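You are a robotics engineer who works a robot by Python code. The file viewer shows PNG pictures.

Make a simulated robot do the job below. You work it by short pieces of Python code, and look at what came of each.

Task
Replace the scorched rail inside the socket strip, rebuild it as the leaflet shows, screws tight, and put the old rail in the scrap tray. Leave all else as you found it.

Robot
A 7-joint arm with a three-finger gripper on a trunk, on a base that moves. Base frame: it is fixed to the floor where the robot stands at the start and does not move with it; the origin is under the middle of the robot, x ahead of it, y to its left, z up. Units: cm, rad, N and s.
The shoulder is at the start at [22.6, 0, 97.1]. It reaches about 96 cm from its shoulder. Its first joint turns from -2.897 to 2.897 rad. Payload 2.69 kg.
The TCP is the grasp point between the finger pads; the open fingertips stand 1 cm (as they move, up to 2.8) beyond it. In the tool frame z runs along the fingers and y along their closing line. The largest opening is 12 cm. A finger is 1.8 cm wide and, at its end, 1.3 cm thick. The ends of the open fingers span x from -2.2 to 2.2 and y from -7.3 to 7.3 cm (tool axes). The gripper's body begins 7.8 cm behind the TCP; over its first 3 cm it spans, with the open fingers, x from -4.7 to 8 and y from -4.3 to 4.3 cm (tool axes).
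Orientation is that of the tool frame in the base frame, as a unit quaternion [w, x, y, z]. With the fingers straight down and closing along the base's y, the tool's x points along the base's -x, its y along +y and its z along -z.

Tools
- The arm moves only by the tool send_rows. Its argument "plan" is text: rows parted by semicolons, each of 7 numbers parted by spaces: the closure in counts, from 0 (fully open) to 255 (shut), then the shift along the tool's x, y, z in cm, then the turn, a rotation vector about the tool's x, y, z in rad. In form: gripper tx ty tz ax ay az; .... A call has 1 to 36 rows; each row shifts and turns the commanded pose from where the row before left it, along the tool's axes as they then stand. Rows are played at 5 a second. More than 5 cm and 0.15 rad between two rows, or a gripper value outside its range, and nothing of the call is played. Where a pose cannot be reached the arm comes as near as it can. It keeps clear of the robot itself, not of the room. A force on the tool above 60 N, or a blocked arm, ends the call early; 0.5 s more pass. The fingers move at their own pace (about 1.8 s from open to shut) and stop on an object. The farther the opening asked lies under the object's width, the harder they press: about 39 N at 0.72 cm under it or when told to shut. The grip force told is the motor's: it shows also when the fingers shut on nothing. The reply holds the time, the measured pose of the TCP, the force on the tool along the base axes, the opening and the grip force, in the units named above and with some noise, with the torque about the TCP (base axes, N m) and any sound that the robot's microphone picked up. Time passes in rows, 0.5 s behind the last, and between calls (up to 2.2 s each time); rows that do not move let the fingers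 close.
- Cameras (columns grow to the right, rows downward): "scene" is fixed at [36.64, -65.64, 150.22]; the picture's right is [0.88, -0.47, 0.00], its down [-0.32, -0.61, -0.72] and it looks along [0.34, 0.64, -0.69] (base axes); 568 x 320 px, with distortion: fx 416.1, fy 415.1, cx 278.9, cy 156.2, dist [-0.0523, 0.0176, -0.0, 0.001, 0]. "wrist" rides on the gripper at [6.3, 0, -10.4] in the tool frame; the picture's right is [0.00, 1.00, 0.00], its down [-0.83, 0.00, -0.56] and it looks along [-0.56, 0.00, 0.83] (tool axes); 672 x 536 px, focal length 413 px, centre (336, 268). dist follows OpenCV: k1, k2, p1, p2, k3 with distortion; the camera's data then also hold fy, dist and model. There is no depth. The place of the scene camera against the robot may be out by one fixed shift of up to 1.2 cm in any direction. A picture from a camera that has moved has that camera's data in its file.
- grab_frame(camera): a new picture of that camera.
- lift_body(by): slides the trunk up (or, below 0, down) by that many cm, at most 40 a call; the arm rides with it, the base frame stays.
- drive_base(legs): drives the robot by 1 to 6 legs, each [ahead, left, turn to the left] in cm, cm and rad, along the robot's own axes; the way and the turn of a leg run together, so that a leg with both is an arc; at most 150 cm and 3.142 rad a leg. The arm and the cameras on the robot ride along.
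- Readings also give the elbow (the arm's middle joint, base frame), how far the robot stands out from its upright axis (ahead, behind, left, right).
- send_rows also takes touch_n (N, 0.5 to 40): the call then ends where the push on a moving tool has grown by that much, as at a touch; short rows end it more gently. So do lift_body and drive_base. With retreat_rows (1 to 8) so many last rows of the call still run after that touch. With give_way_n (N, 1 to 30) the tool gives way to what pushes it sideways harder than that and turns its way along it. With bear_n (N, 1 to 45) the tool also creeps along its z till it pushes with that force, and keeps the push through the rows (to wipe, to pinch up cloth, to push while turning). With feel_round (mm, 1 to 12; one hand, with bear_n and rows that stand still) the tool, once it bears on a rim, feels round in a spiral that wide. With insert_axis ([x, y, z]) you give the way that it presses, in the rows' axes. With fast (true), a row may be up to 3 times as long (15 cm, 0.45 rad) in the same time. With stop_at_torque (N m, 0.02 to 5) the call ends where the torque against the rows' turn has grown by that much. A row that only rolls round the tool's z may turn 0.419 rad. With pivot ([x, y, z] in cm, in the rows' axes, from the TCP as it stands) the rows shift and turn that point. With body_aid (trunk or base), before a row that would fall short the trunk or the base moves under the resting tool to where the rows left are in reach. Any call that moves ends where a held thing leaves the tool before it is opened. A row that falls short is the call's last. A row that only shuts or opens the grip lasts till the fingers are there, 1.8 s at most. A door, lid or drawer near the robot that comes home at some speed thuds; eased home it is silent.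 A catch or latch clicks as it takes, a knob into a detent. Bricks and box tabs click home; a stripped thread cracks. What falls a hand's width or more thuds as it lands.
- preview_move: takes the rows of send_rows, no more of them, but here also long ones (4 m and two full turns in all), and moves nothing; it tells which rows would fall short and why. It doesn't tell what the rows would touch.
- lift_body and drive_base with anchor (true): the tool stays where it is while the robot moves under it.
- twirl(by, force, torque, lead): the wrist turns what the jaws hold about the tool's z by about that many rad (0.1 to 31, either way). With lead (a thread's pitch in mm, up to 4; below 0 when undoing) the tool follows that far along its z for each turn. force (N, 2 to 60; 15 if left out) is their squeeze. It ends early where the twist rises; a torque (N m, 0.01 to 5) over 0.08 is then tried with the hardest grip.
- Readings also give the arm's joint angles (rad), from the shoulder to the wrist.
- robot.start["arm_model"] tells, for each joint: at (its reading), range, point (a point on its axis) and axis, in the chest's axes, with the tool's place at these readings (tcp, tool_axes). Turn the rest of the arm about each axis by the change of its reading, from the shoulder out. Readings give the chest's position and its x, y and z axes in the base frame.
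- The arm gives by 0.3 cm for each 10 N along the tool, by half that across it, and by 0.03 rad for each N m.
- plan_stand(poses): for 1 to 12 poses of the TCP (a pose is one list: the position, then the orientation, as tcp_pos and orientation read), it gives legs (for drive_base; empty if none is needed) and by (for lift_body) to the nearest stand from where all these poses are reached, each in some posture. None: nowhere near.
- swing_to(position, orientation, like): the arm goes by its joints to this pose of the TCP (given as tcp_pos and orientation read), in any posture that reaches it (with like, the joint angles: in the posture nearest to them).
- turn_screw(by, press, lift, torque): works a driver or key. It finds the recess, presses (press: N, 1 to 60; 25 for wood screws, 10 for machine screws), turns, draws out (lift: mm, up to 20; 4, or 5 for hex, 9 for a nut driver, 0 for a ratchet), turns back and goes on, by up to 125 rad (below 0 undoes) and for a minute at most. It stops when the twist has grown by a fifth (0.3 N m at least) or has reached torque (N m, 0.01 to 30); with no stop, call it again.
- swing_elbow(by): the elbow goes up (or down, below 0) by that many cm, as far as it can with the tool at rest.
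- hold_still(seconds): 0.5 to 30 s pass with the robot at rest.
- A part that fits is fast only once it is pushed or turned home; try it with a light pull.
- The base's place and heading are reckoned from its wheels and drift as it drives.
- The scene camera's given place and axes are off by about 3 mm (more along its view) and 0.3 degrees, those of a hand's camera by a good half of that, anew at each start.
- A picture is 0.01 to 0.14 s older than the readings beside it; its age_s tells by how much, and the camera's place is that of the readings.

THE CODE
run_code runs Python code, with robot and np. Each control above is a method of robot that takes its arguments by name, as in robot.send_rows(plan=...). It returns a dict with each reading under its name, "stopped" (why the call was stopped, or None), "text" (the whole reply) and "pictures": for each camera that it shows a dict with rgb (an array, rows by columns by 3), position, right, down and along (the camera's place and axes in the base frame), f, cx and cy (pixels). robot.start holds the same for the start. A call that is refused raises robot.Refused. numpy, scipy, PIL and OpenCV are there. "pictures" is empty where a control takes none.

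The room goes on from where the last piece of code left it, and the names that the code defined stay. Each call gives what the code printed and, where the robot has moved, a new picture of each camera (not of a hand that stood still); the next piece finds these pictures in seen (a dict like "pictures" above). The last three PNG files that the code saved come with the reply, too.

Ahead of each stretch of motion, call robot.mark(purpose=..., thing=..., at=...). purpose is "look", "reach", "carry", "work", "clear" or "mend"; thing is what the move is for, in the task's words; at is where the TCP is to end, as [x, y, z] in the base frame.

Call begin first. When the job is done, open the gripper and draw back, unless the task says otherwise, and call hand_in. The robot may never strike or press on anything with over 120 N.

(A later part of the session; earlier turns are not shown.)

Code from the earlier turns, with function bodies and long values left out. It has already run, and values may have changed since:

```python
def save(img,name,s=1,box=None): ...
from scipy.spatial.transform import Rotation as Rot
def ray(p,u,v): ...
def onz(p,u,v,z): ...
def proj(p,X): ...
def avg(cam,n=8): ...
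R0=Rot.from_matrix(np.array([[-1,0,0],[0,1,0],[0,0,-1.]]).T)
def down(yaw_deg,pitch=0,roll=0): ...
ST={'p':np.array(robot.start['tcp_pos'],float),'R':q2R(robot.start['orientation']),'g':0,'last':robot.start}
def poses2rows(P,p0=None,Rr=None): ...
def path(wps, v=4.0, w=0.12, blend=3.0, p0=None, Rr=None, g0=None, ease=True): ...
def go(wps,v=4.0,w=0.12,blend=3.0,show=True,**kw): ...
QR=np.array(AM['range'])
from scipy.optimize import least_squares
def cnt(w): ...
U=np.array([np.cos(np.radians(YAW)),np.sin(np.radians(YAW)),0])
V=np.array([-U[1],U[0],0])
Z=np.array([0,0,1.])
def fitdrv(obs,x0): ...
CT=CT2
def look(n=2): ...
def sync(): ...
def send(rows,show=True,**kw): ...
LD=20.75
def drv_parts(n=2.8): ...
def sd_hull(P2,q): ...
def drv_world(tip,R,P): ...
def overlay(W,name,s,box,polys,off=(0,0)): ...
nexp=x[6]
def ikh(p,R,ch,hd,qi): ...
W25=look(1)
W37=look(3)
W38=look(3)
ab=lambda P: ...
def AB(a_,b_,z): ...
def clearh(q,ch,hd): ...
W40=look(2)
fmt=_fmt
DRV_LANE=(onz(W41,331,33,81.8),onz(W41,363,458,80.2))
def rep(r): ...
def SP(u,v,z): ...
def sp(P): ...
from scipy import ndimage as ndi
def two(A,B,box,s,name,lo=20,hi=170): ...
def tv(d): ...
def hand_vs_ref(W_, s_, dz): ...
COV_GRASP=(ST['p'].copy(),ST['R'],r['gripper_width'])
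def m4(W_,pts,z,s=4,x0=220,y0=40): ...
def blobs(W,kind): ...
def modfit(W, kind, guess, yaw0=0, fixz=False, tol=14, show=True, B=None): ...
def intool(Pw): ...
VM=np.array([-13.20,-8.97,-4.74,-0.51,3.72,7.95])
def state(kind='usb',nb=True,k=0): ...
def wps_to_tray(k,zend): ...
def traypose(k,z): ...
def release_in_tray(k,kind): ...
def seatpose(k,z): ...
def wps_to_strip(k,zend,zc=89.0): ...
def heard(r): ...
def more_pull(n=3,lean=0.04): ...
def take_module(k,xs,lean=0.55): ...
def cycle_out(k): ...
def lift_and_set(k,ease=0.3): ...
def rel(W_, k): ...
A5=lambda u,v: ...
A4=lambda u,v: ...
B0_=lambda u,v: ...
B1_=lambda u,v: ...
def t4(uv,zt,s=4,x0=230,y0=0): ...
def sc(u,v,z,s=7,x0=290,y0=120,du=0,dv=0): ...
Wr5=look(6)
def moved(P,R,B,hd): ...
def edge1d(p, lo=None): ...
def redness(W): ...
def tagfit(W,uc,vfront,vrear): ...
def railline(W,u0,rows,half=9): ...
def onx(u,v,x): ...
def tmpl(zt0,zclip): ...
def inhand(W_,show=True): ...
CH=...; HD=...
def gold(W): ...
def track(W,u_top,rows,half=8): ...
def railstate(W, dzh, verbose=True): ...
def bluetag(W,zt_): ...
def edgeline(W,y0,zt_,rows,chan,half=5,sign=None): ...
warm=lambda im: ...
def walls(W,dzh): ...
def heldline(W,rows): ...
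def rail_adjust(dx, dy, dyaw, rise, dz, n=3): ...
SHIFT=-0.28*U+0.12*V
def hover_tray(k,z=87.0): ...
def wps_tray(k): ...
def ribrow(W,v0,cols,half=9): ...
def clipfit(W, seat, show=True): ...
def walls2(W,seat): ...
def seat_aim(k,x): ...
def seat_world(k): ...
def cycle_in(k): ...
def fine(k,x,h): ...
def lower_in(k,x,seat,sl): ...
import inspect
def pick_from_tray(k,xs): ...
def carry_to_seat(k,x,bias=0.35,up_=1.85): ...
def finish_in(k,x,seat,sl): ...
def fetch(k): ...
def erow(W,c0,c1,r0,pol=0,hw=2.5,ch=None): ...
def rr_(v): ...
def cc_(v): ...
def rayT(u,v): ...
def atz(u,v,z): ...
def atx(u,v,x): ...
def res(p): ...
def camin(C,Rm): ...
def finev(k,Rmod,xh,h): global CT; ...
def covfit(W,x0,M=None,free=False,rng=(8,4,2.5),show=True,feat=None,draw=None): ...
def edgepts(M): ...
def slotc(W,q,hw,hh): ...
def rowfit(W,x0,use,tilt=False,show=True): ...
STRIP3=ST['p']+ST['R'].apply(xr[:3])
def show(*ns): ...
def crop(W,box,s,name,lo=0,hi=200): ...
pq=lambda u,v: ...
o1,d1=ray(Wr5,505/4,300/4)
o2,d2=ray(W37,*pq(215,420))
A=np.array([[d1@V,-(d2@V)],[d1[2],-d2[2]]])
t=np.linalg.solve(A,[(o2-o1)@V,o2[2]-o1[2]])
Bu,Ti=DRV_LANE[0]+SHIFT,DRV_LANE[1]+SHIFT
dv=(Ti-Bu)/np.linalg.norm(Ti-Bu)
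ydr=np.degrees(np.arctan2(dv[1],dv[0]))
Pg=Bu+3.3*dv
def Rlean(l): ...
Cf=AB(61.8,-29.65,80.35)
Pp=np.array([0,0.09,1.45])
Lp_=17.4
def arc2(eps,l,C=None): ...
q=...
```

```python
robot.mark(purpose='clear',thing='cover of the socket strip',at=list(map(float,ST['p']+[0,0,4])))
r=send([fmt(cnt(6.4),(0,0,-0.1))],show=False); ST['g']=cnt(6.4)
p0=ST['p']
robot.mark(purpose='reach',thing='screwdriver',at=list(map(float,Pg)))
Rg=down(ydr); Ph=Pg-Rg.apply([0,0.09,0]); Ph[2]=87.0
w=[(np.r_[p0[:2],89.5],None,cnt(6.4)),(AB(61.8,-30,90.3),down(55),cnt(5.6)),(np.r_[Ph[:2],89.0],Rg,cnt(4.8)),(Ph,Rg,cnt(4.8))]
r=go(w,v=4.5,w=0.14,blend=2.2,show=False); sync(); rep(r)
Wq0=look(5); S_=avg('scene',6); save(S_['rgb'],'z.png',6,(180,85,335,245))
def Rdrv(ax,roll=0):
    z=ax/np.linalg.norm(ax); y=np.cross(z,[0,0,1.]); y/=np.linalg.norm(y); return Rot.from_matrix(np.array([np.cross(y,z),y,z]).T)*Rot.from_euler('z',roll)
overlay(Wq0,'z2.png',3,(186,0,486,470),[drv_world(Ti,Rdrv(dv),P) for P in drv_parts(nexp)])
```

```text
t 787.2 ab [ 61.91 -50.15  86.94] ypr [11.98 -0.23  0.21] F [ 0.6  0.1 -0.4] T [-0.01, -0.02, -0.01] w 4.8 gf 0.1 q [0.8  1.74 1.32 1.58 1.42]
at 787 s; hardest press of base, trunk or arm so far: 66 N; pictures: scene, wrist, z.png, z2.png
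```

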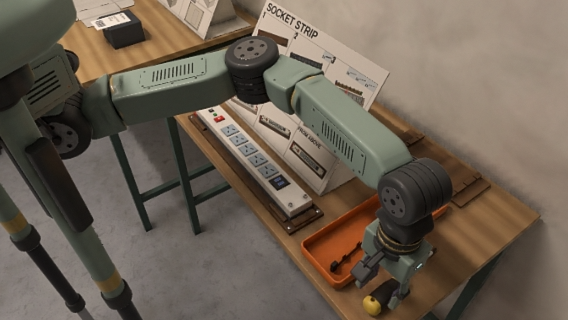

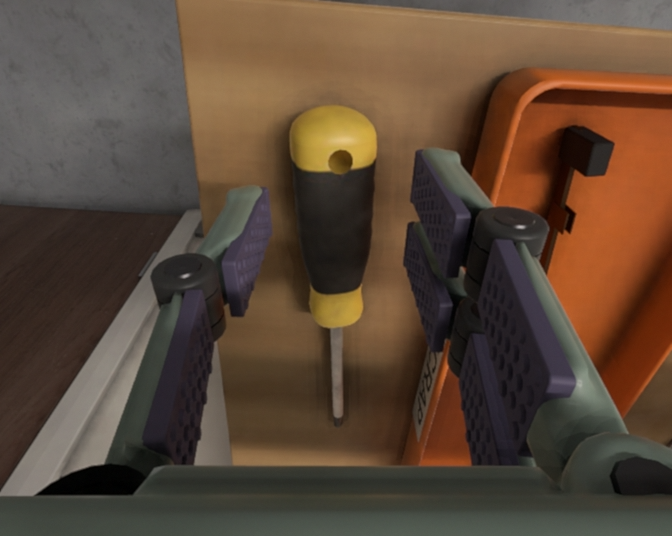

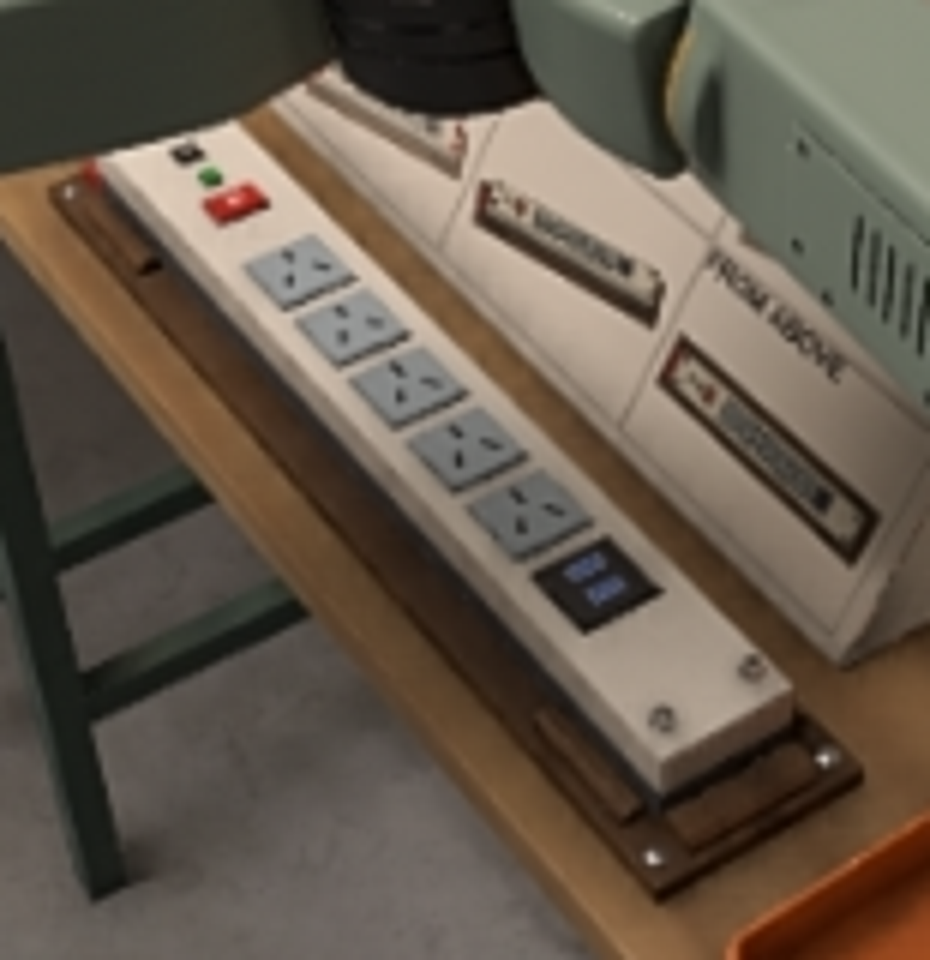

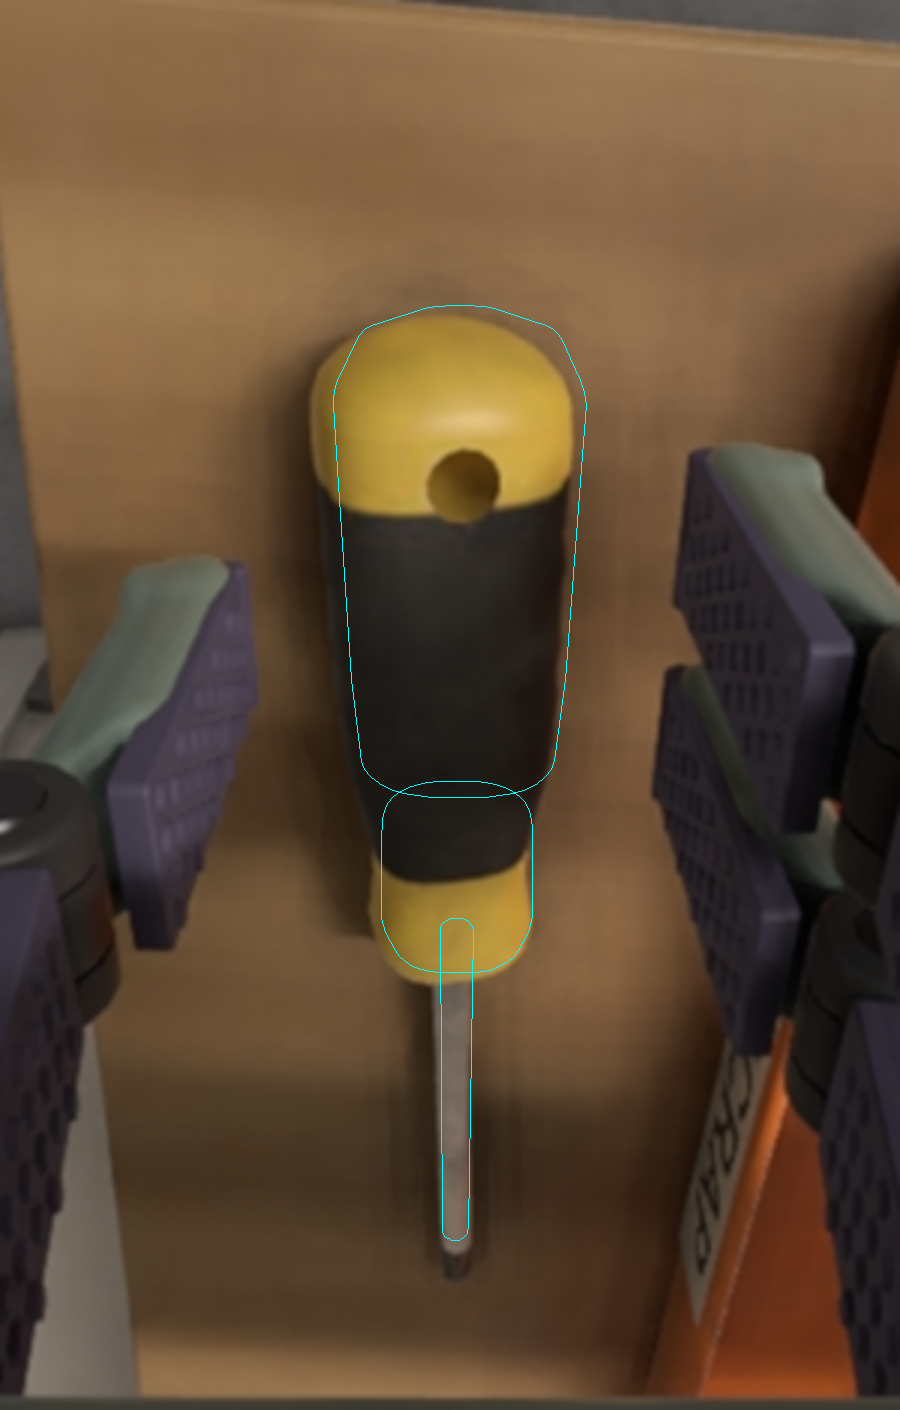

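```python
def sil(W,r,c0,hw,feat):
    f=feat(W['rgb'][r-1:r+2].mean(0)); out=[]
    for sg in (-1,1):
        cs=np.arange(int(c0+sg*hw)-9,int(c0+sg*hw)+10); d=np.abs(np.diff(f[cs])); i=np.argmax(d); a_,b_=max(i-1,0),i+2
        out.append((d[a_:b_]*(cs[:-1][a_:b_]+0.5)).sum()/d[a_:b_].sum())
    return out
rows_=[]
for r_ in range(126,322,6):
    hw=np.interp(r_,[126,140,200,260,290,305,320],[41,43.5,39,32,26,26.5,22]); c0=np.interp(r_,[130,420],[333.3,337.7])
    feat=(lambda v:(v[:,1]-v[:,2])/(v.mean(1)+5)) if (r_<165 or r_>292) else (lambda v:(v[:,0]-v[:,2])/(v.mean(1)+5))
    l,rr=sil(Wq0,r_,c0,hw,feat); z=81.6
    for it in range(3):
        Pl,Pr=onz(Wq0,l,r_,z),onz(Wq0,rr,r_,z); Pc_=(Pl+Pr)/2; s_=(Pc_-Bu)@dv-0.1; z=81.85-s_*0.079
    rows_.append((r_,s_,np.linalg.norm(Pl-Pr),*intool(Pc_)))
rows_=np.array(rows_); print(np.round(rows_,2))
tipT=intool(onz(Wq0,337.7,426,80.15)); print(tipT)
```

```text
[[126.     0.81   3.16   2.23  -0.26   5.14]
 [132.     1.03   3.17   2.01  -0.17   5.16]
 [138.     1.26   3.23   1.78  -0.16   5.18]
 [144.     1.49   3.41   1.55  -0.23   5.2 ]
 [150.     1.73   3.44   1.32  -0.23   5.22]
 [156.     1.97   3.26   1.08  -0.13   5.24]
 [162.     2.22   3.17   0.83  -0.17   5.26]
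 [168.     2.47   3.2    0.58  -0.24   5.28]
 [174.     2.73   3.18   0.32  -0.24   5.3 ]
 [180.     2.99   3.18   0.06  -0.26   5.32]
 [186.     3.25   3.23  -0.2   -0.24   5.34]
 [192.     3.52   3.18  -0.47  -0.24   5.37]
 [198.     3.8    3.17  -0.75  -0.25   5.39]
 [204.     4.08   3.17  -1.03  -0.24   5.41]
 [210.     4.37   3.2   -1.32  -0.24   5.44]
 [216.     4.67   3.15  -1.61  -0.2    5.46]
 [222.     4.97   3.12  -1.91  -0.24   5.49]
 [228.     5.28   3.18  -2.22  -0.22   5.51]
 [234.     5.59   3.15  -2.53  -0.17   5.54]
 [240.     5.91   3.13  -2.85  -0.19   5.56]
 [246.     6.24   2.85  -3.18  -0.3    5.59]
 [252.     6.57   3.1   -3.51  -0.15   5.62]
 [258.     6.92   2.93  -3.85  -0.19   5.65]
 [264.     7.27   2.84  -4.2   -0.18   5.68]
 [270.     7.63   2.69  -4.56  -0.17   5.71]
 [276.     7.99   2.55  -4.93  -0.17   5.74]
 [282.     8.37   2.39  -5.3   -0.17   5.77]
 [288.     8.76   2.33  -5.68   0.06   5.8 ]
 [294.     9.15   2.57  -6.08  -0.2    5.83]
 [300.     9.56   2.66  -6.48  -0.17   5.86]
 [306.     9.97   2.74  -6.89  -0.15   5.9 ]
 [312.    10.39   2.57  -7.32   0.01   5.93]
 [318.    10.83   2.39  -7.75   0.01   5.97]]
[-18.1    0.08   6.86]
at 787 s; hardest press of base, trunk or arm so far: 66 N; pictures: none, as the robot has not moved
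```

```python
G=196
Pm=ST['p']+ST['R'].apply([-0.45,-0.24,5.37]); Rg=down((ST['R']*Rot.from_euler('z',-1.0,degrees=True)*R0.inv()).as_euler('ZYX',degrees=True)[0])
pg=Pm-Rg.apply([0,0.09,0]); pg[2]=83.05
r=send(poses2rows([(pg+[0,0,2.0],Rg,cnt(4.7)),(pg+[0,0,0.7],Rg,cnt(4.4)),(pg+[0,0,0.2],Rg,cnt(4.2)),(pg,Rg,cnt(4.2))])+[fmt(G)]*3,touch_n=5); ST['g']=G
Wq1=look(4); save(Wq1['rgb'],'z.png',3,(186,0,486,470))
```

```text
t 790.7 ab [ 62.44 -50.43  83.05] ypr [13.3   0.1   0.02] F [-0.24  0.16 -0.12] T [0.04, -0.03, 0.02] w 3.34 gf 22.1 q [0.8  1.69 1.31 1.53 1.41]
at 791 s; hardest press of base, trunk or arm so far: 66 N; pictures: scene, wrist, z.png
```

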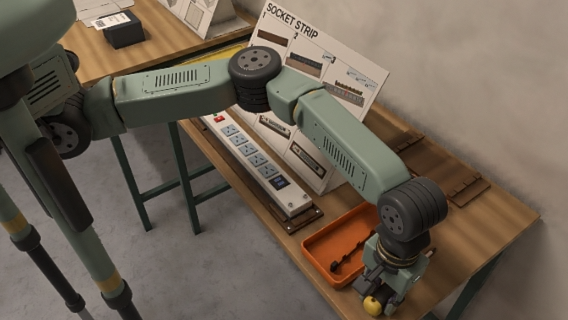

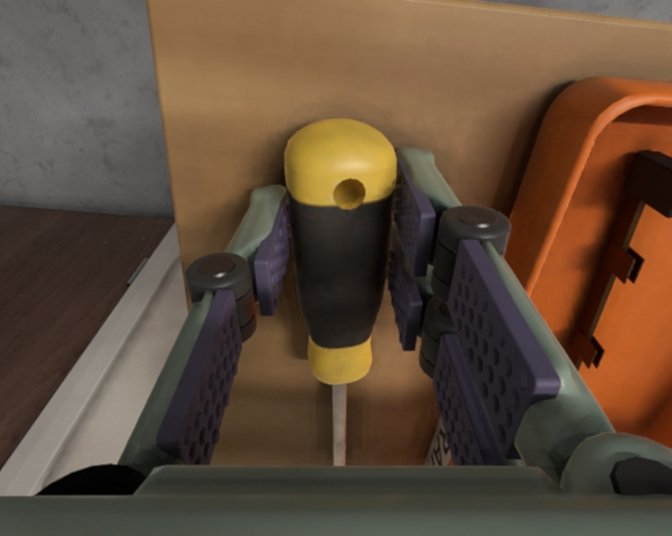

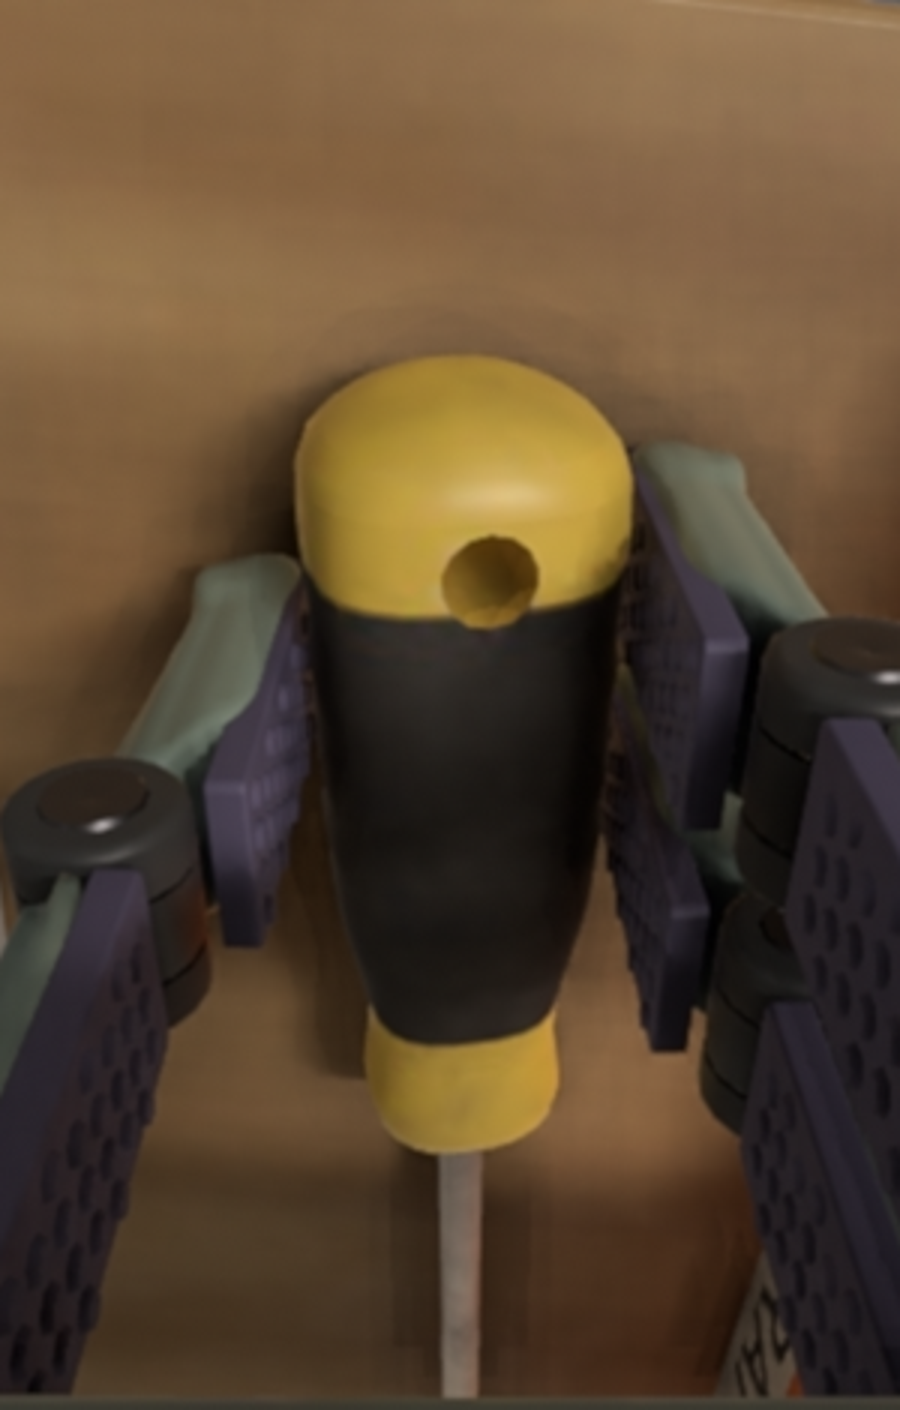

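```python
Pp=np.array([0,0.09,1.45]); Lp_=17.25; mis=85.5
def tipin(mis): return Pp+Lp_*np.array([-np.sin(np.radians(mis)),0,np.cos(np.radians(mis))])
Cf=AB(61.8,-29.65,80.35); eps0=47; l0=mis-(90-eps0)
ph,Rh_=arc2(eps0,l0,Cf-1.0*V+2.0*Z); print(ab(ph),ab(ph+Rh_.apply(tipin(mis))))
p0=ST['p']
w=[(p0+[0,0,4.5],None,G),(AB(62,-47.5,95),Rot.from_rotvec(-np.radians(12)*U)*down(55),G),(ph+[0,0,2.0]-0.5*V,Rlean(l0-4),G),(ph,Rh_,G)]
PP=path(w,v=3.0,w=0.11,blend=2.0)
for p,R,g_ in PP: print(np.round(ab(p),1),np.round(ab(p+R.apply(tipin(mis))),1),np.round(ab(p+R.apply(tipin(mis-15))),1))
```

```text
[ 61.89 -41.43  96.03] [ 61.8  -30.65  82.35]
[ 62.4 -50.4  84.5] [ 79.5 -48.5  81.7] [ 78.6 -48.6  77.3]
[ 62.4 -50.4  87.1] [ 79.5 -48.5  84.3] [ 78.6 -48.6  79.9]
[ 62.4 -50.1  88.5] [ 79.2 -46.6  85.5] [ 78.2 -46.9  81.1]
[ 62.3 -49.6  89.6] [ 78.7 -44.6  86.2] [ 77.7 -45.2  81.8]
[ 62.3 -49.2  90.6] [ 78.  -42.7  86.9] [ 77.  -43.4  82.6]
[ 62.2 -48.8  91.6] [ 77.2 -40.8  87.6] [ 76.2 -41.8  83.3]
[ 62.1 -48.4  92.7] [ 76.2 -39.1  88.2] [ 75.3 -40.2  84. ]
[ 62.1 -48.   93.7] [ 75.1 -37.4  88.9] [ 74.3 -38.8  84.6]
[ 62.  -47.6  94.7] [ 73.8 -35.9  89.4] [ 73.2 -37.4  85.2]
[ 62.  -47.   95.3] [ 72.6 -34.6  89.1] [ 71.9 -36.4  85. ]
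[ 62.  -46.3  95.7] [ 71.2 -33.5  88.4] [ 70.6 -35.5  84.4]
[ 62.  -45.6  96. ] [ 69.9 -32.5  87.7] [ 69.3 -34.8  83.9]
[ 61.9 -44.9  96.4] [ 68.4 -31.7  87.1] [ 67.9 -34.3  83.4]
[ 61.9 -44.3  96.8] [ 66.9 -31.1  86.5] [ 66.5 -33.9  83. ]
[ 61.9 -43.6  97.1] [ 65.4 -30.6  86. ] [ 65.1 -33.7  82.7]
[ 61.9 -42.9  97.5] [ 63.9 -30.4  85.6] [ 63.7 -33.6  82.5]
[ 61.9 -42.2  97.9] [ 62.4 -30.2  85.3] [ 62.4 -33.6  82.3]
[ 61.9 -41.7  97. ] [ 61.8 -30.4  83.7] [ 61.8 -34.   81. ]
[ 61.9 -41.4  96. ] [ 61.8 -30.6  82.3] [ 61.8 -34.3  79.7]
at 791 s; hardest press of base, trunk or arm so far: 66 N; pictures: none, as the robot has not moved
```

```python
robot.mark(purpose='carry',thing='screwdriver',at=list(map(float,ph)))
w=[(p0+[0,0,6.5],None,G),(AB(62,-47,97.5),Rot.from_rotvec(-np.radians(12)*U)*down(55),G),(ph+[0,0,2.6],Rh_,G)]
r=go(w,v=3.0,w=0.11,blend=2.5,show=False); sync(); rep(r)
Wq2=look(4); two(Wq1,Wq2,(226,80,446,470),3,'z.png',0,200)
S_=avg('scene',6); tipw=ST['p']+ST['R'].apply(tipin(mis)); print(ab(tipw),proj(S_,tipw)+[4.6,0]); save(S_['rgb'],'z2.png',6,(260,130,420,270))
```

```text
t 794.9 ab [ 61.99 -41.45  98.69] ypr [96.97 42.7   0.17] F [ 0.2  0.4 -0.9] T [-0.05, -0.03, 0.01] w 3.34 gf 22.5 q [ 0.1   1.71  2.02  0.98 -0.12] 
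[ 61.95 -30.72  84.97] [309.68 214.2 ]
at 795 s; hardest press of base, trunk or arm so far: 66 N; pictures: scene, wrist, z.png, z2.png
```

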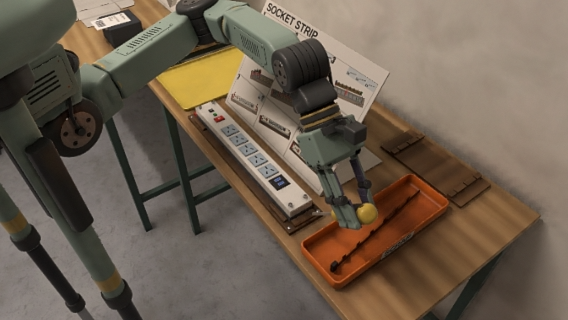

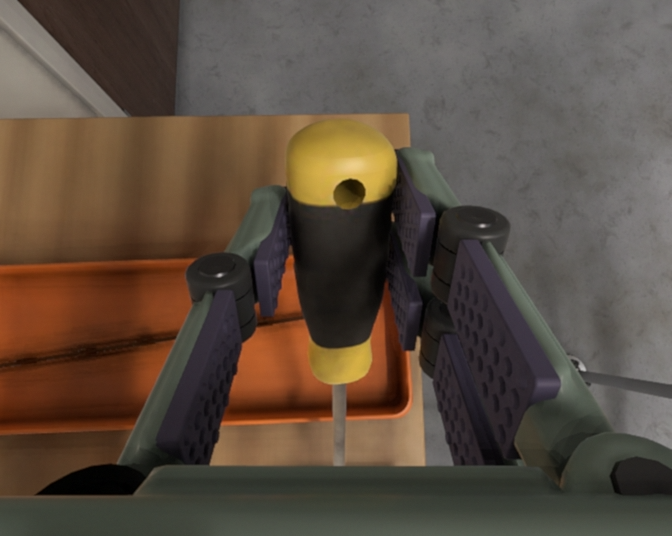

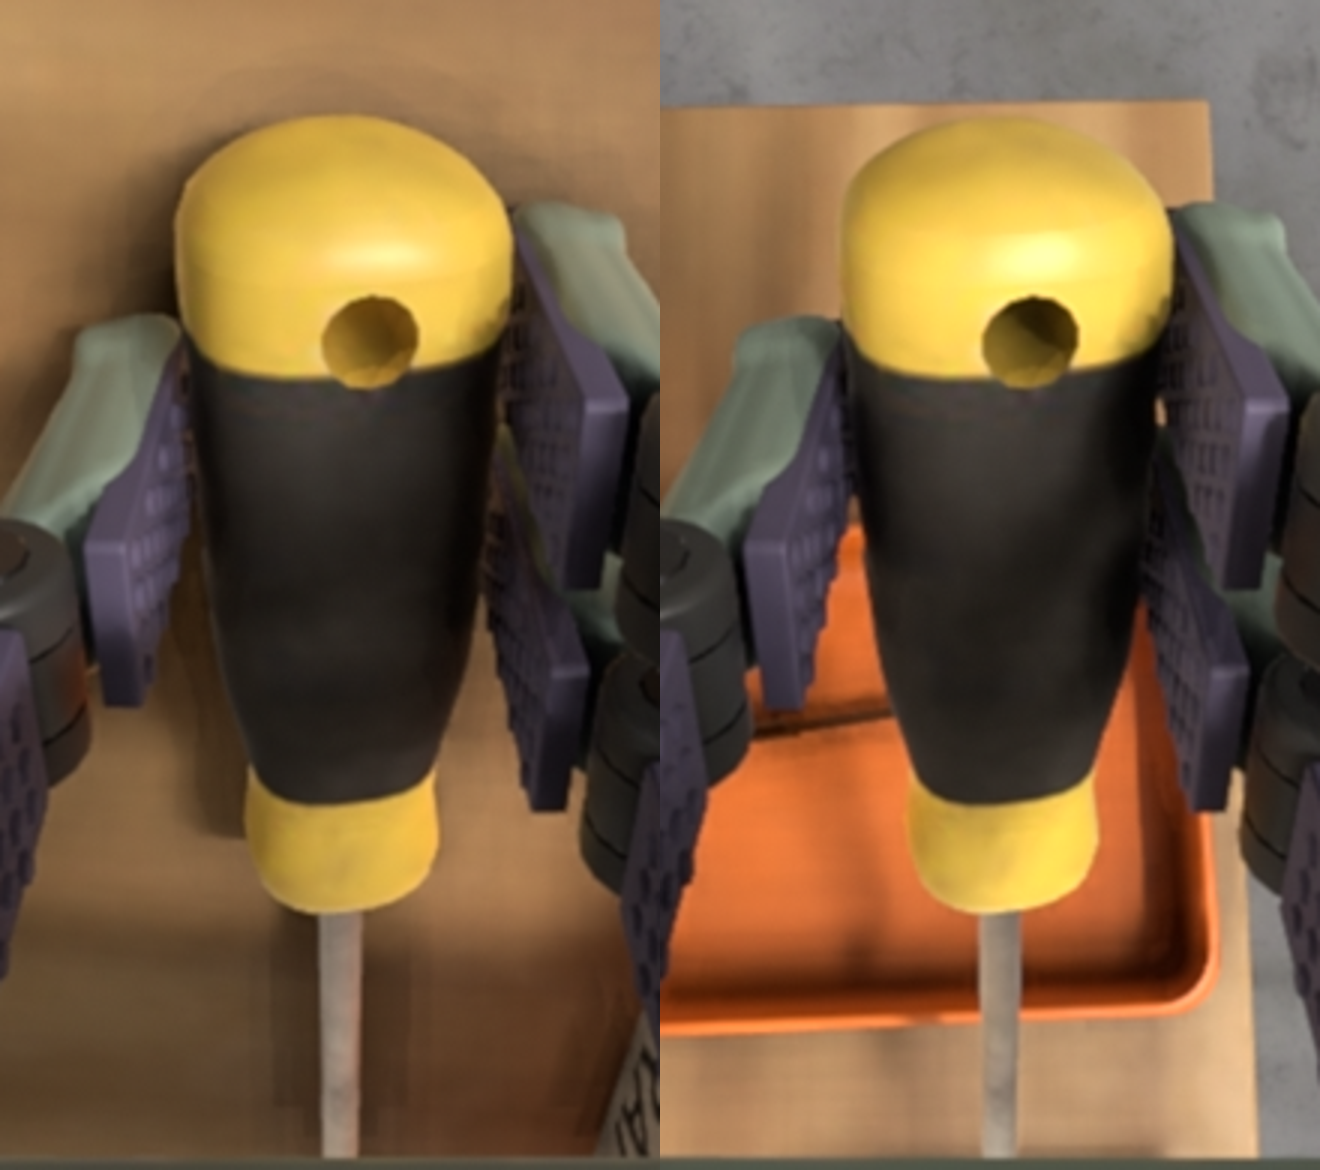

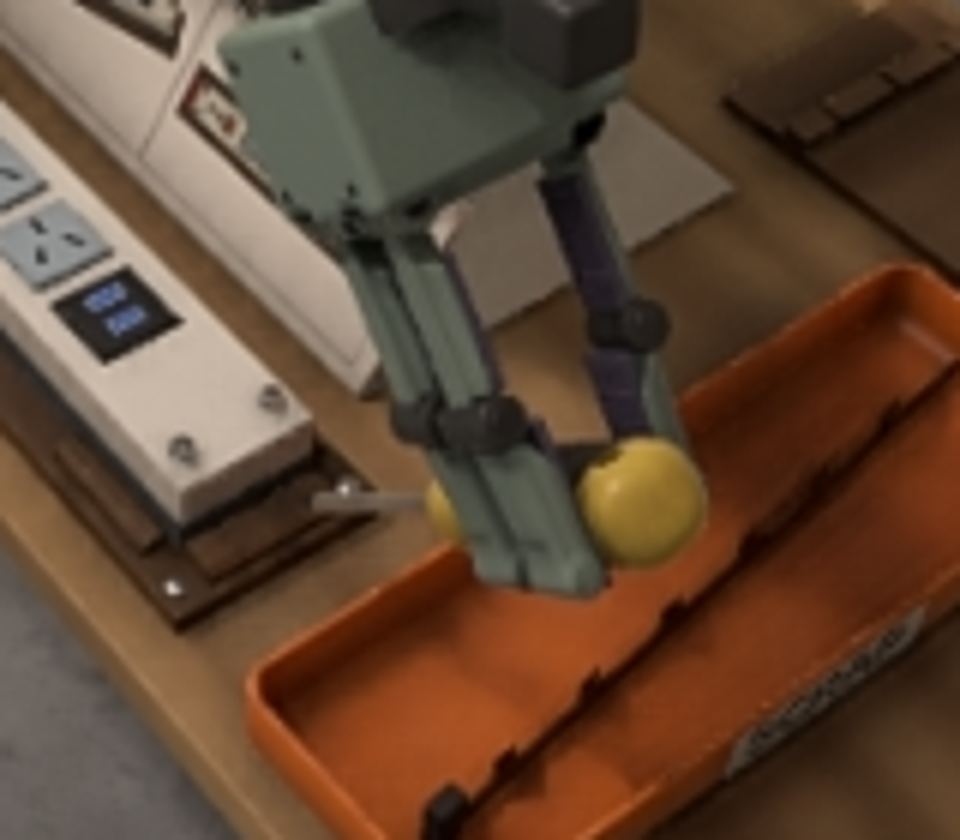

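```python
robot.mark(purpose='work',thing='screwdriver (swing it in line with the fingers)',at=list(map(float,arc2(90,0)[0])))
w=[arc2(eps0,l0,Cf-0.7*V+0.6*Z)+(G,),arc2(eps0,l0,Cf-0.2*V+0.05*Z)+(G,)]
for s_ in np.linspace(0,1,11)[1:6]: w.append(arc2(eps0+s_*(90-eps0),l0*(1-s_))+(G,))
r=go(w,v=1.4,w=0.055,blend=0.5,show=False); sync(); rep(r)
Wq3=look(4); save(Wq3['rgb'],'z.png',3,(186,0,486,470))
S_=avg('scene',6); print(proj(S_,Cf)+[4.6,0]); save(S_['rgb'],'z2.png',6,(260,130,420,270))
```

```text
t 797.7 ab [ 61.75 -35.43  97.73] ypr [97.56 21.09 -0.05] F [-0.4 -0.3 -0.9] T [-0.15, -0.03, -0.02] w 3.15 gf 17.9 q [ 0.12  1.88  1.96  1.28 -0.09] 
[304.96 225.09]
at 798 s; hardest press of base, trunk or arm so far: 66 N; pictures: scene, wrist, z.png, z2.png
```

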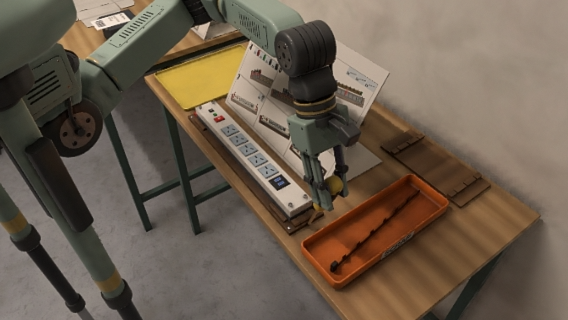

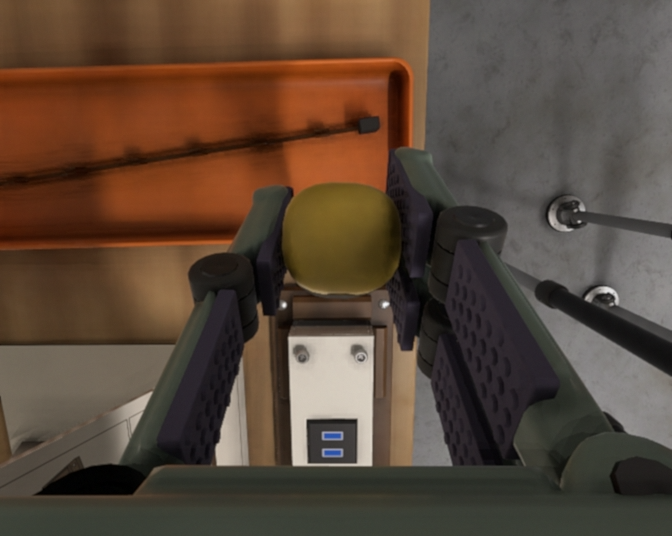

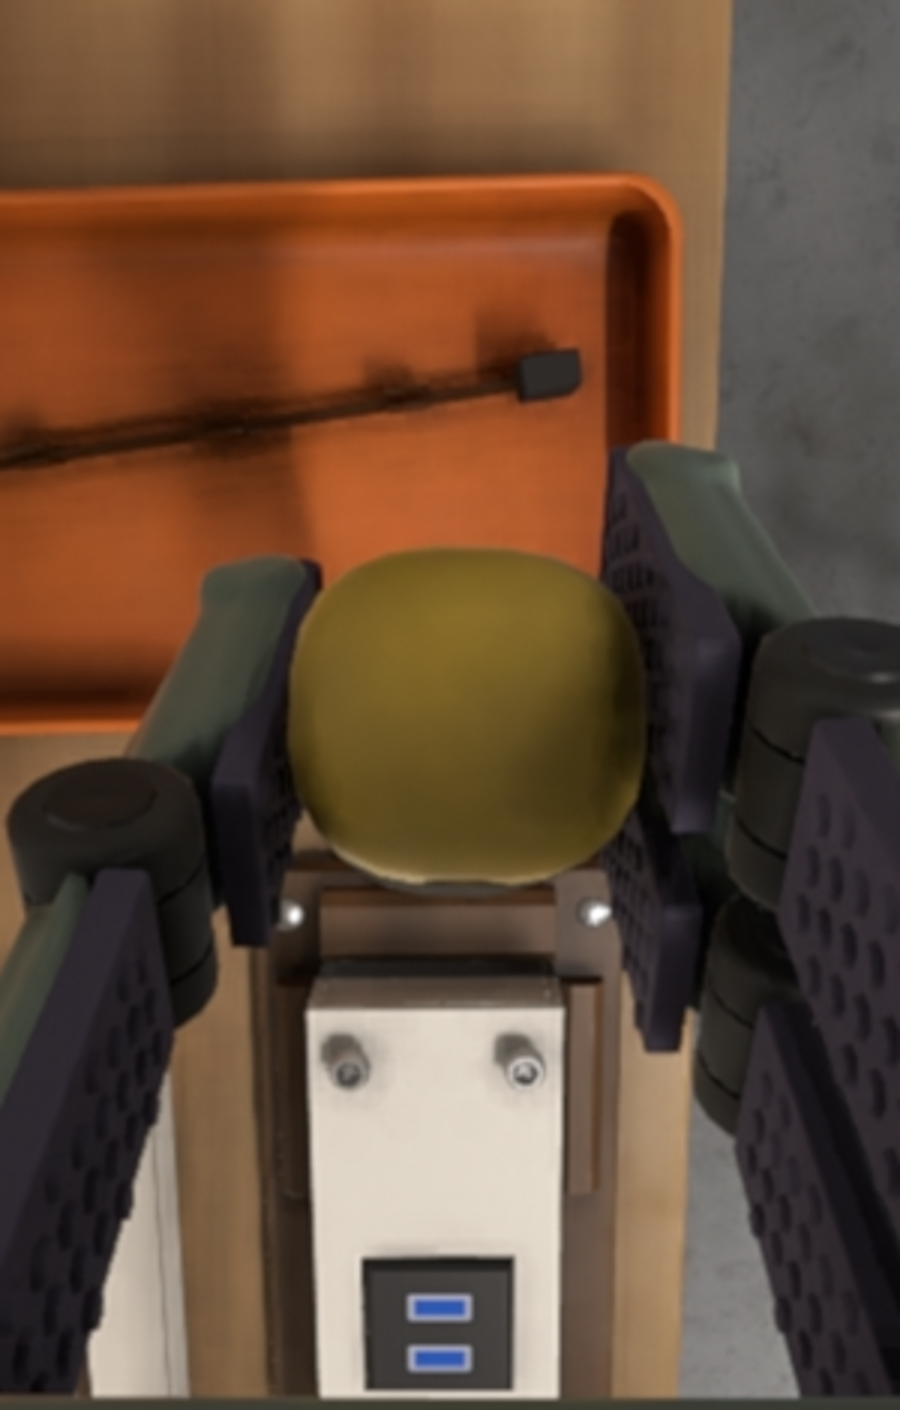

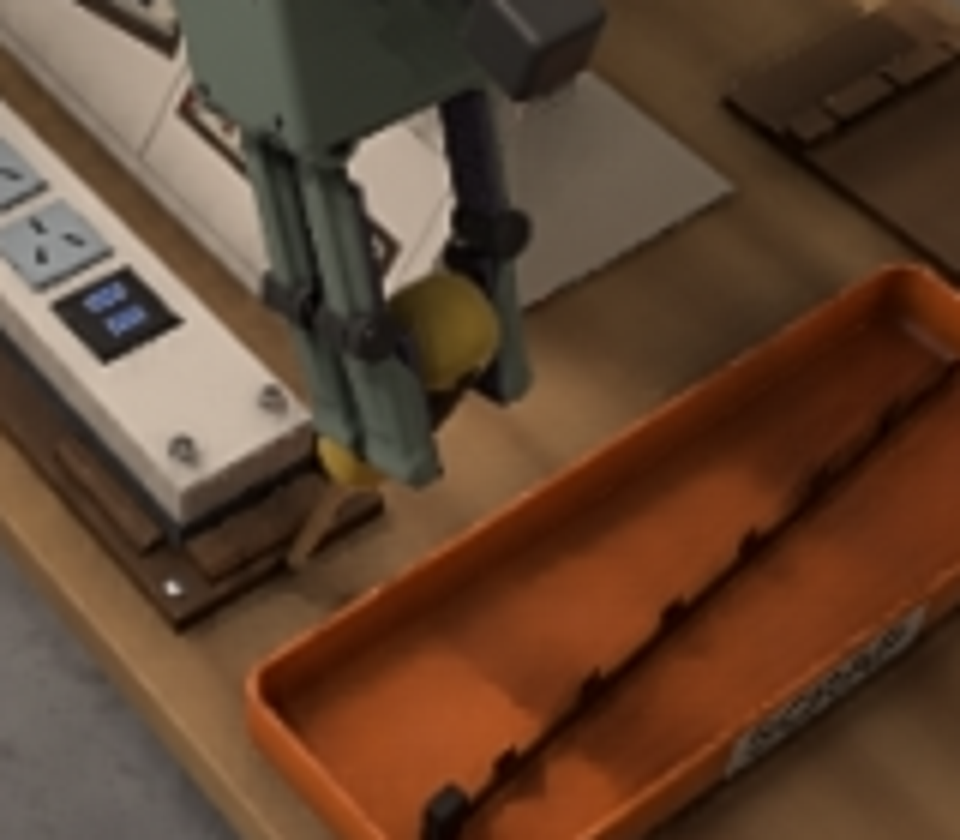

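```python
p3=lambda u,v:(186+(u+.5)/3-.5,(v+.5)/3-.5)
for n,u,v,z in [('board foot',300,853,80),('board top',300,868,80.8),('board foot',590,851,80),('cover end',430,1008,84.28),('RF head',348,1072,84.9),('RN head',524,1072,84.9)]:
    X=onz(Wq3,*p3(u,v),z); print(n,ab(X),intool(X))
silp=np.array([p3(*q) for q in [(290,700),(300,635),(325,590),(380,557),(450,547),(540,558),(605,592),(637,650),(646,715),(638,785),(610,838),(560,874),(400,882),(340,850),(303,790)]])
def fitpose(W,silp,x0,tipw=None,knp=None,shp=None,tippx=None):
    # x: tip (tool frame), pitch about y, lean about x, roll
    def RR(x): return Rot.from_rotvec([x[4],x[3],0])*Rot.from_euler('z',x[5])
    def f(x):
        parts=drv_parts(nexp); out=[sd_hull(proj(CT,drv_world(x[:3],RR(x),parts[0]*[1.02,1.02,1])),silp)]
        if knp is not None: out.append(sd_hull(proj(CT,drv_world(x[:3],RR(x),parts[1]*[1.03,1.03,1])),knp))
        if shp is not None: out.append(2*sd_hull(proj(CT,drv_world(x[:3],RR(x),parts[2])),shp))
        if tipw is not None: out.append((x[:3]-tipw[0])/tipw[1])
        if tippx is not None: out.append(2*(proj(CT,x[:3])-tippx))
        return np.concatenate(out+[[x[5]/0.2]])
    s=least_squares(f,x0); x=s.x; ax=RR(x).apply([0,0,1]); P0=x[:3]-ax*(x[2]-1.45)/ax[2]
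    print('tip',x[:3],'pitch %.1f lean %.1f roll %.1f'%tuple(np.degrees(x[3:])),'axis at z=1.45',P0,'s there %.2f'%(LD-np.linalg.norm(P0-x[:3])),'rms %.2f'%np.sqrt(np.mean(s.fun**2))); return x
tw=intool(onz(Wq3,*p3(450,852),80)+0.1*Z-0.1*V); print(tw)
xq=fitpose(Wq3,silp,np.r_[tw,-0.74,0,0],(tw,np.array([0.15,0.3,0.2])))
```

```text
board foot [ 65.55 -29.75  80.  ] [-11.67  -3.81  14.51]
board top [ 65.46 -29.58  80.8 ] [-11.53  -3.72  13.71]
board foot [ 58.36 -29.85  80.  ] [-11.6    3.38  14.53]
cover end [ 62.25 -27.41  84.28] [-12.33  -0.52   9.67]
RF head [ 64.01 -26.18  84.9 ] [-13.24  -2.29   8.65]
RN head [ 60.21 -26.2   84.9 ] [-13.23   1.51   8.65]
[-11.51  -0.09  14.46]
tip [-11.55  -0.01  14.83] pitch -38.8 lean 0.5 roll -0.4 axis at z=1.45 [-0.8   0.11  1.45] s there 3.59 rms 1.06
at 798 s; hardest press of base, trunk or arm so far: 66 N; pictures: none, as the robot has not moved
```

```python
d=np.array([-np.sin(np.radians(40)),0,np.cos(np.radians(40))]); pA=ST['p'].copy(); RA=ST['R']
r=send([fmt(G,d*0.3)]*5+[fmt(G)]*2,touch_n=10); print('went',RA.inv().apply(ST['p']-pA)@d)
def buttc(W):
    im=W['rgb']; y=((im[:,:,0]+im[:,:,1])/2-im[:,:,2])/(im.mean(2)+5); m=(y>0.55)&(im[:,:,1]/(im[:,:,0]+1)>0.7); m[:,:270]=0; m[:,415:]=0; m[465:]=0
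    lab,n=ndi.label(ndi.binary_opening(m,iterations=2)); sz=ndi.sum(m,lab,range(1,n+1)); mm=ndi.binary_fill_holes(lab==np.argmax(sz)+1); ys,xs=np.nonzero(mm)
    return ys.min(),ys.max(),xs.min(),xs.max(),round(ys.mean(),1),round(xs.mean(),1),len(ys)
Wq4=look(3); print(buttc(Wq3),buttc(Wq4))
```

```text
t 798.9 ab [ 61.82 -35.37  97.65] ypr [97.61 20.87  0.02] F [ 0.2 -0.5 -0.9] T [-0.06, 0.02, -0.01] w 3.15 gf 17.8 q [ 0.12  1.88  1.96  1.29 -0.09] stopped in row 4: the force on the tool changed by as much as was asked; the commanded pose now lies on the row's line, as far along as the tool got
went 0.10302061065049697
(np.int64(183), np.int64(291), np.int64(281), np.int64(401), np.float64(237.4), np.float64(341.3), 10993) (np.int64(185), np.int64(292), np.int64(281), np.int64(402), np.float64(239.2), np.float64(341.4), 10974)
at 799 s; hardest press of base, trunk or arm so far: 66 N; pictures: scene, wrist
```

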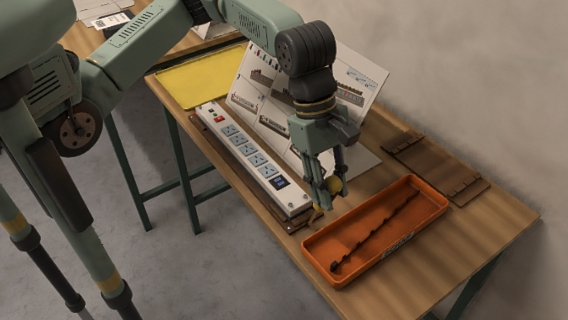

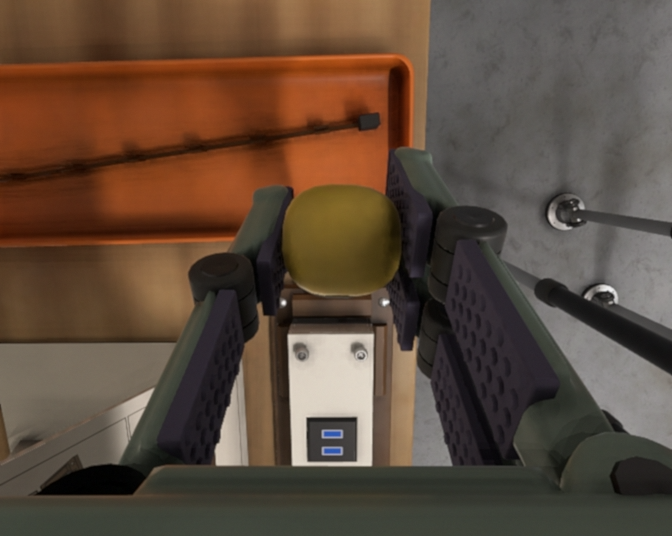

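```python
a9=fitdrv(dict(rear=330,black=140,knob=44,butt=359,wid=88),[0,1.7,1.4])
a10=fitdrv(dict(rear=263,black=159,knob=134,butt=367,tip=71,tipz=98.38-81.2),[0,1.7,.2])
a11=fitdrv(dict(rear=243,black=170,knob=151,butt=358,tip=113,tipz=98.58-81.2),[0,1.7,.05])
def centre(A,B):
    dth=B[2]-A[2]; Rm=np.array([[np.cos(dth),np.sin(dth)],[-np.sin(dth),np.cos(dth)]]); return np.linalg.solve(np.eye(2)-Rm,B[:2]-Rm@A[:2])
print('centres',centre(a9,a10),centre(a10,a11))
def autosil(W,box=(270,415),thr=0.55):
    im=W['rgb']; y=((im[:,:,0]+im[:,:,1])/2-im[:,:,2])/(im.mean(2)+5); return y
crop(W40,(236,30,436,470),3,'z.png'); crop(W25,(236,30,436,470),3,'z2.png'); crop(Wq2,(236,30,436,470),3,'z3.png')
```

```text
x,z [0.39 1.84] deg 54.27451370282145 res [-18.01  20.12  -7.48   5.98   9.01] tip [13.12 11.  ]
x,z [-0.12  1.64] deg 9.332332620015412 res [-5.76 10.67 -5.64  1.47 -0.68 -0.65] tip [ 2.42 17.12]
x,z [-0.28  1.76] deg 0.6765607573364257 res [-3.38  5.53 -2.5   1.22 -0.78  0.58] tip [-0.1  17.44]
centres [0.38 1.12] [-0.97  0.62]
at 799 s; hardest press of base, trunk or arm so far: 66 N; pictures: z.png, z2.png, z3.png
```

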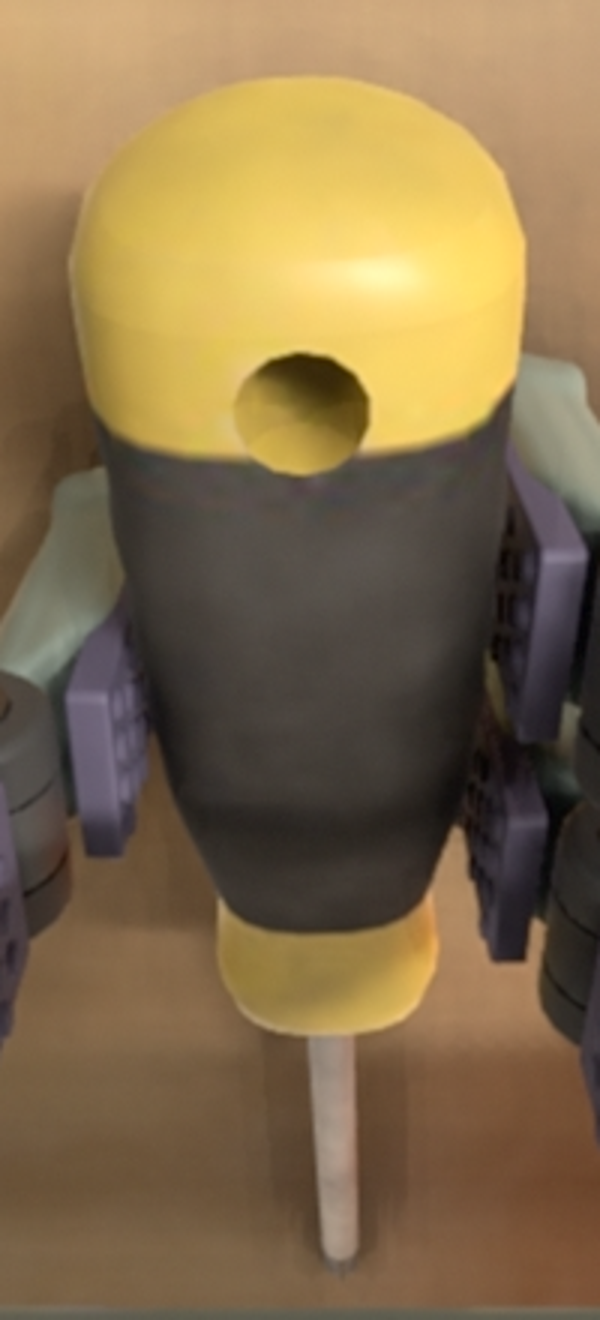

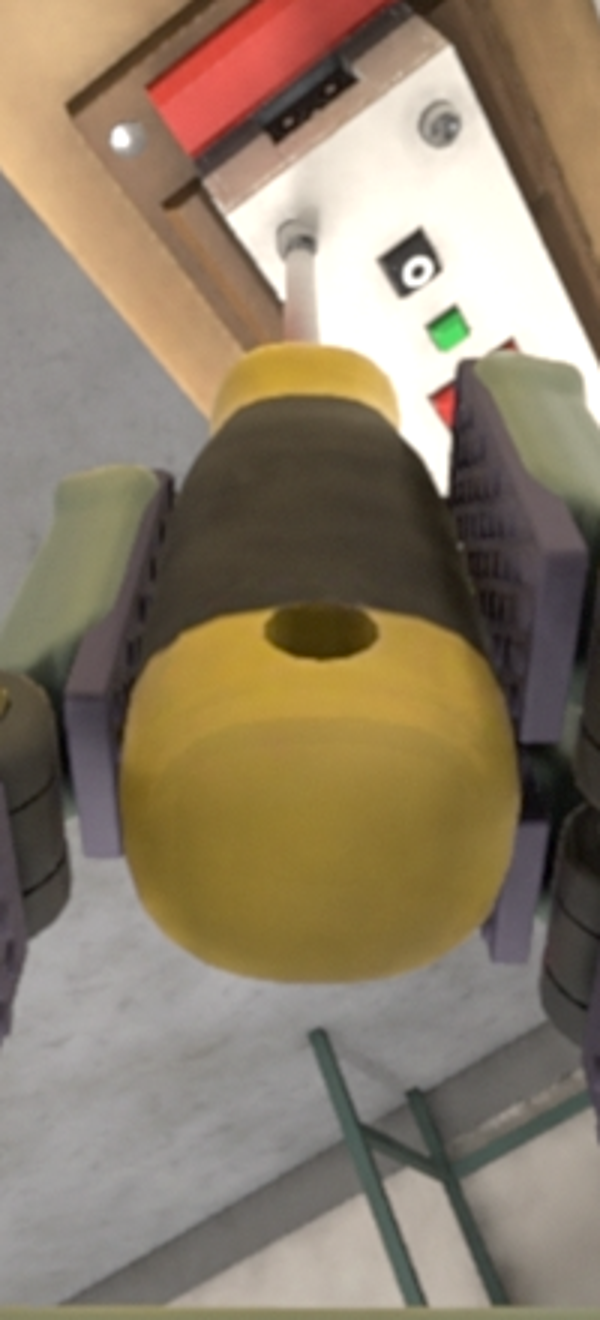

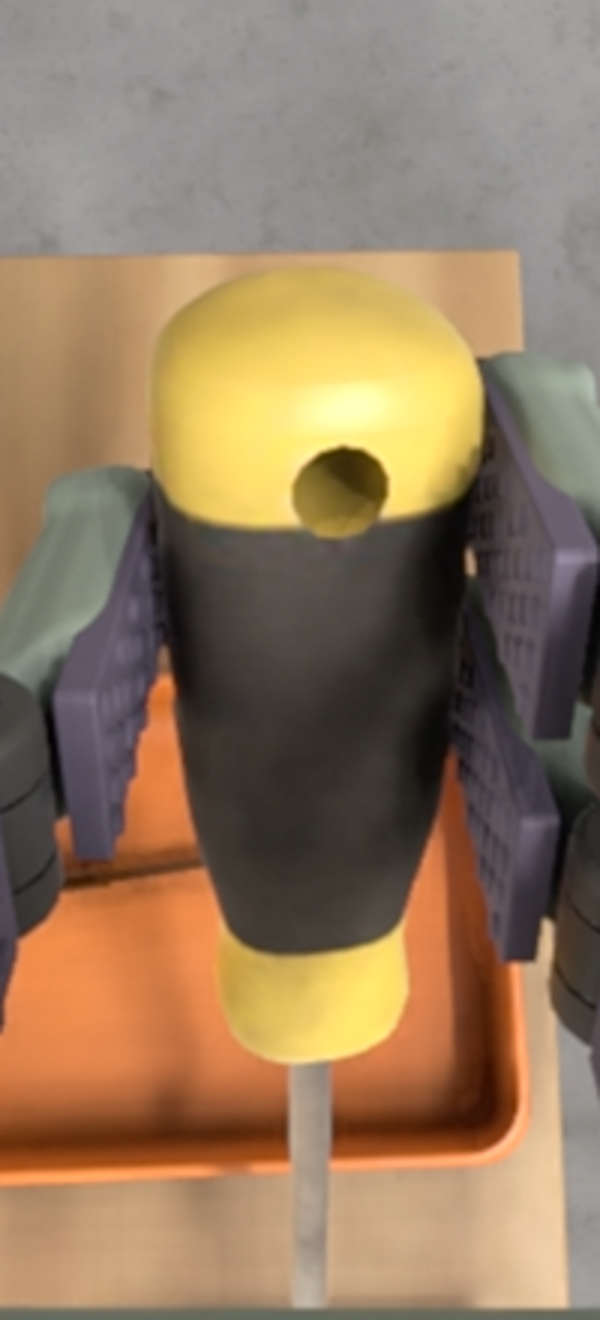

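```python
pA=ST['p'].copy(); RA=ST['R']
r=send([fmt(G,d*0.3)]*5+[fmt(G)]*3); print('went',RA.inv().apply(ST['p']-pA), RA.inv().apply(ST['p']-pA)@d)
Wq5=look(3); print(buttc(Wq4),buttc(Wq5))
```

```text
t 800.7 ab [ 61.77 -35.26  97.53] ypr [97.37 21.99 -0.3 ] F [ 0.74 -9.15 24.84] T [-0.18, -0.06, 0.0] w 3.15 gf 18.0 q [ 0.11  1.87  1.97  1.27 -0.09] 
went [-0.14  0.05  0.07] 0.14296226676672646
(np.int64(185), np.int64(292), np.int64(281), np.int64(402), np.float64(239.2), np.float64(341.4), 10974) (np.int64(183), np.int64(290), np.int64(282), np.int64(401), np.float64(236.7), np.float64(341.2), 10909)
at 801 s; hardest press of base, trunk or arm so far: 66 N; pictures: scene, wrist
```

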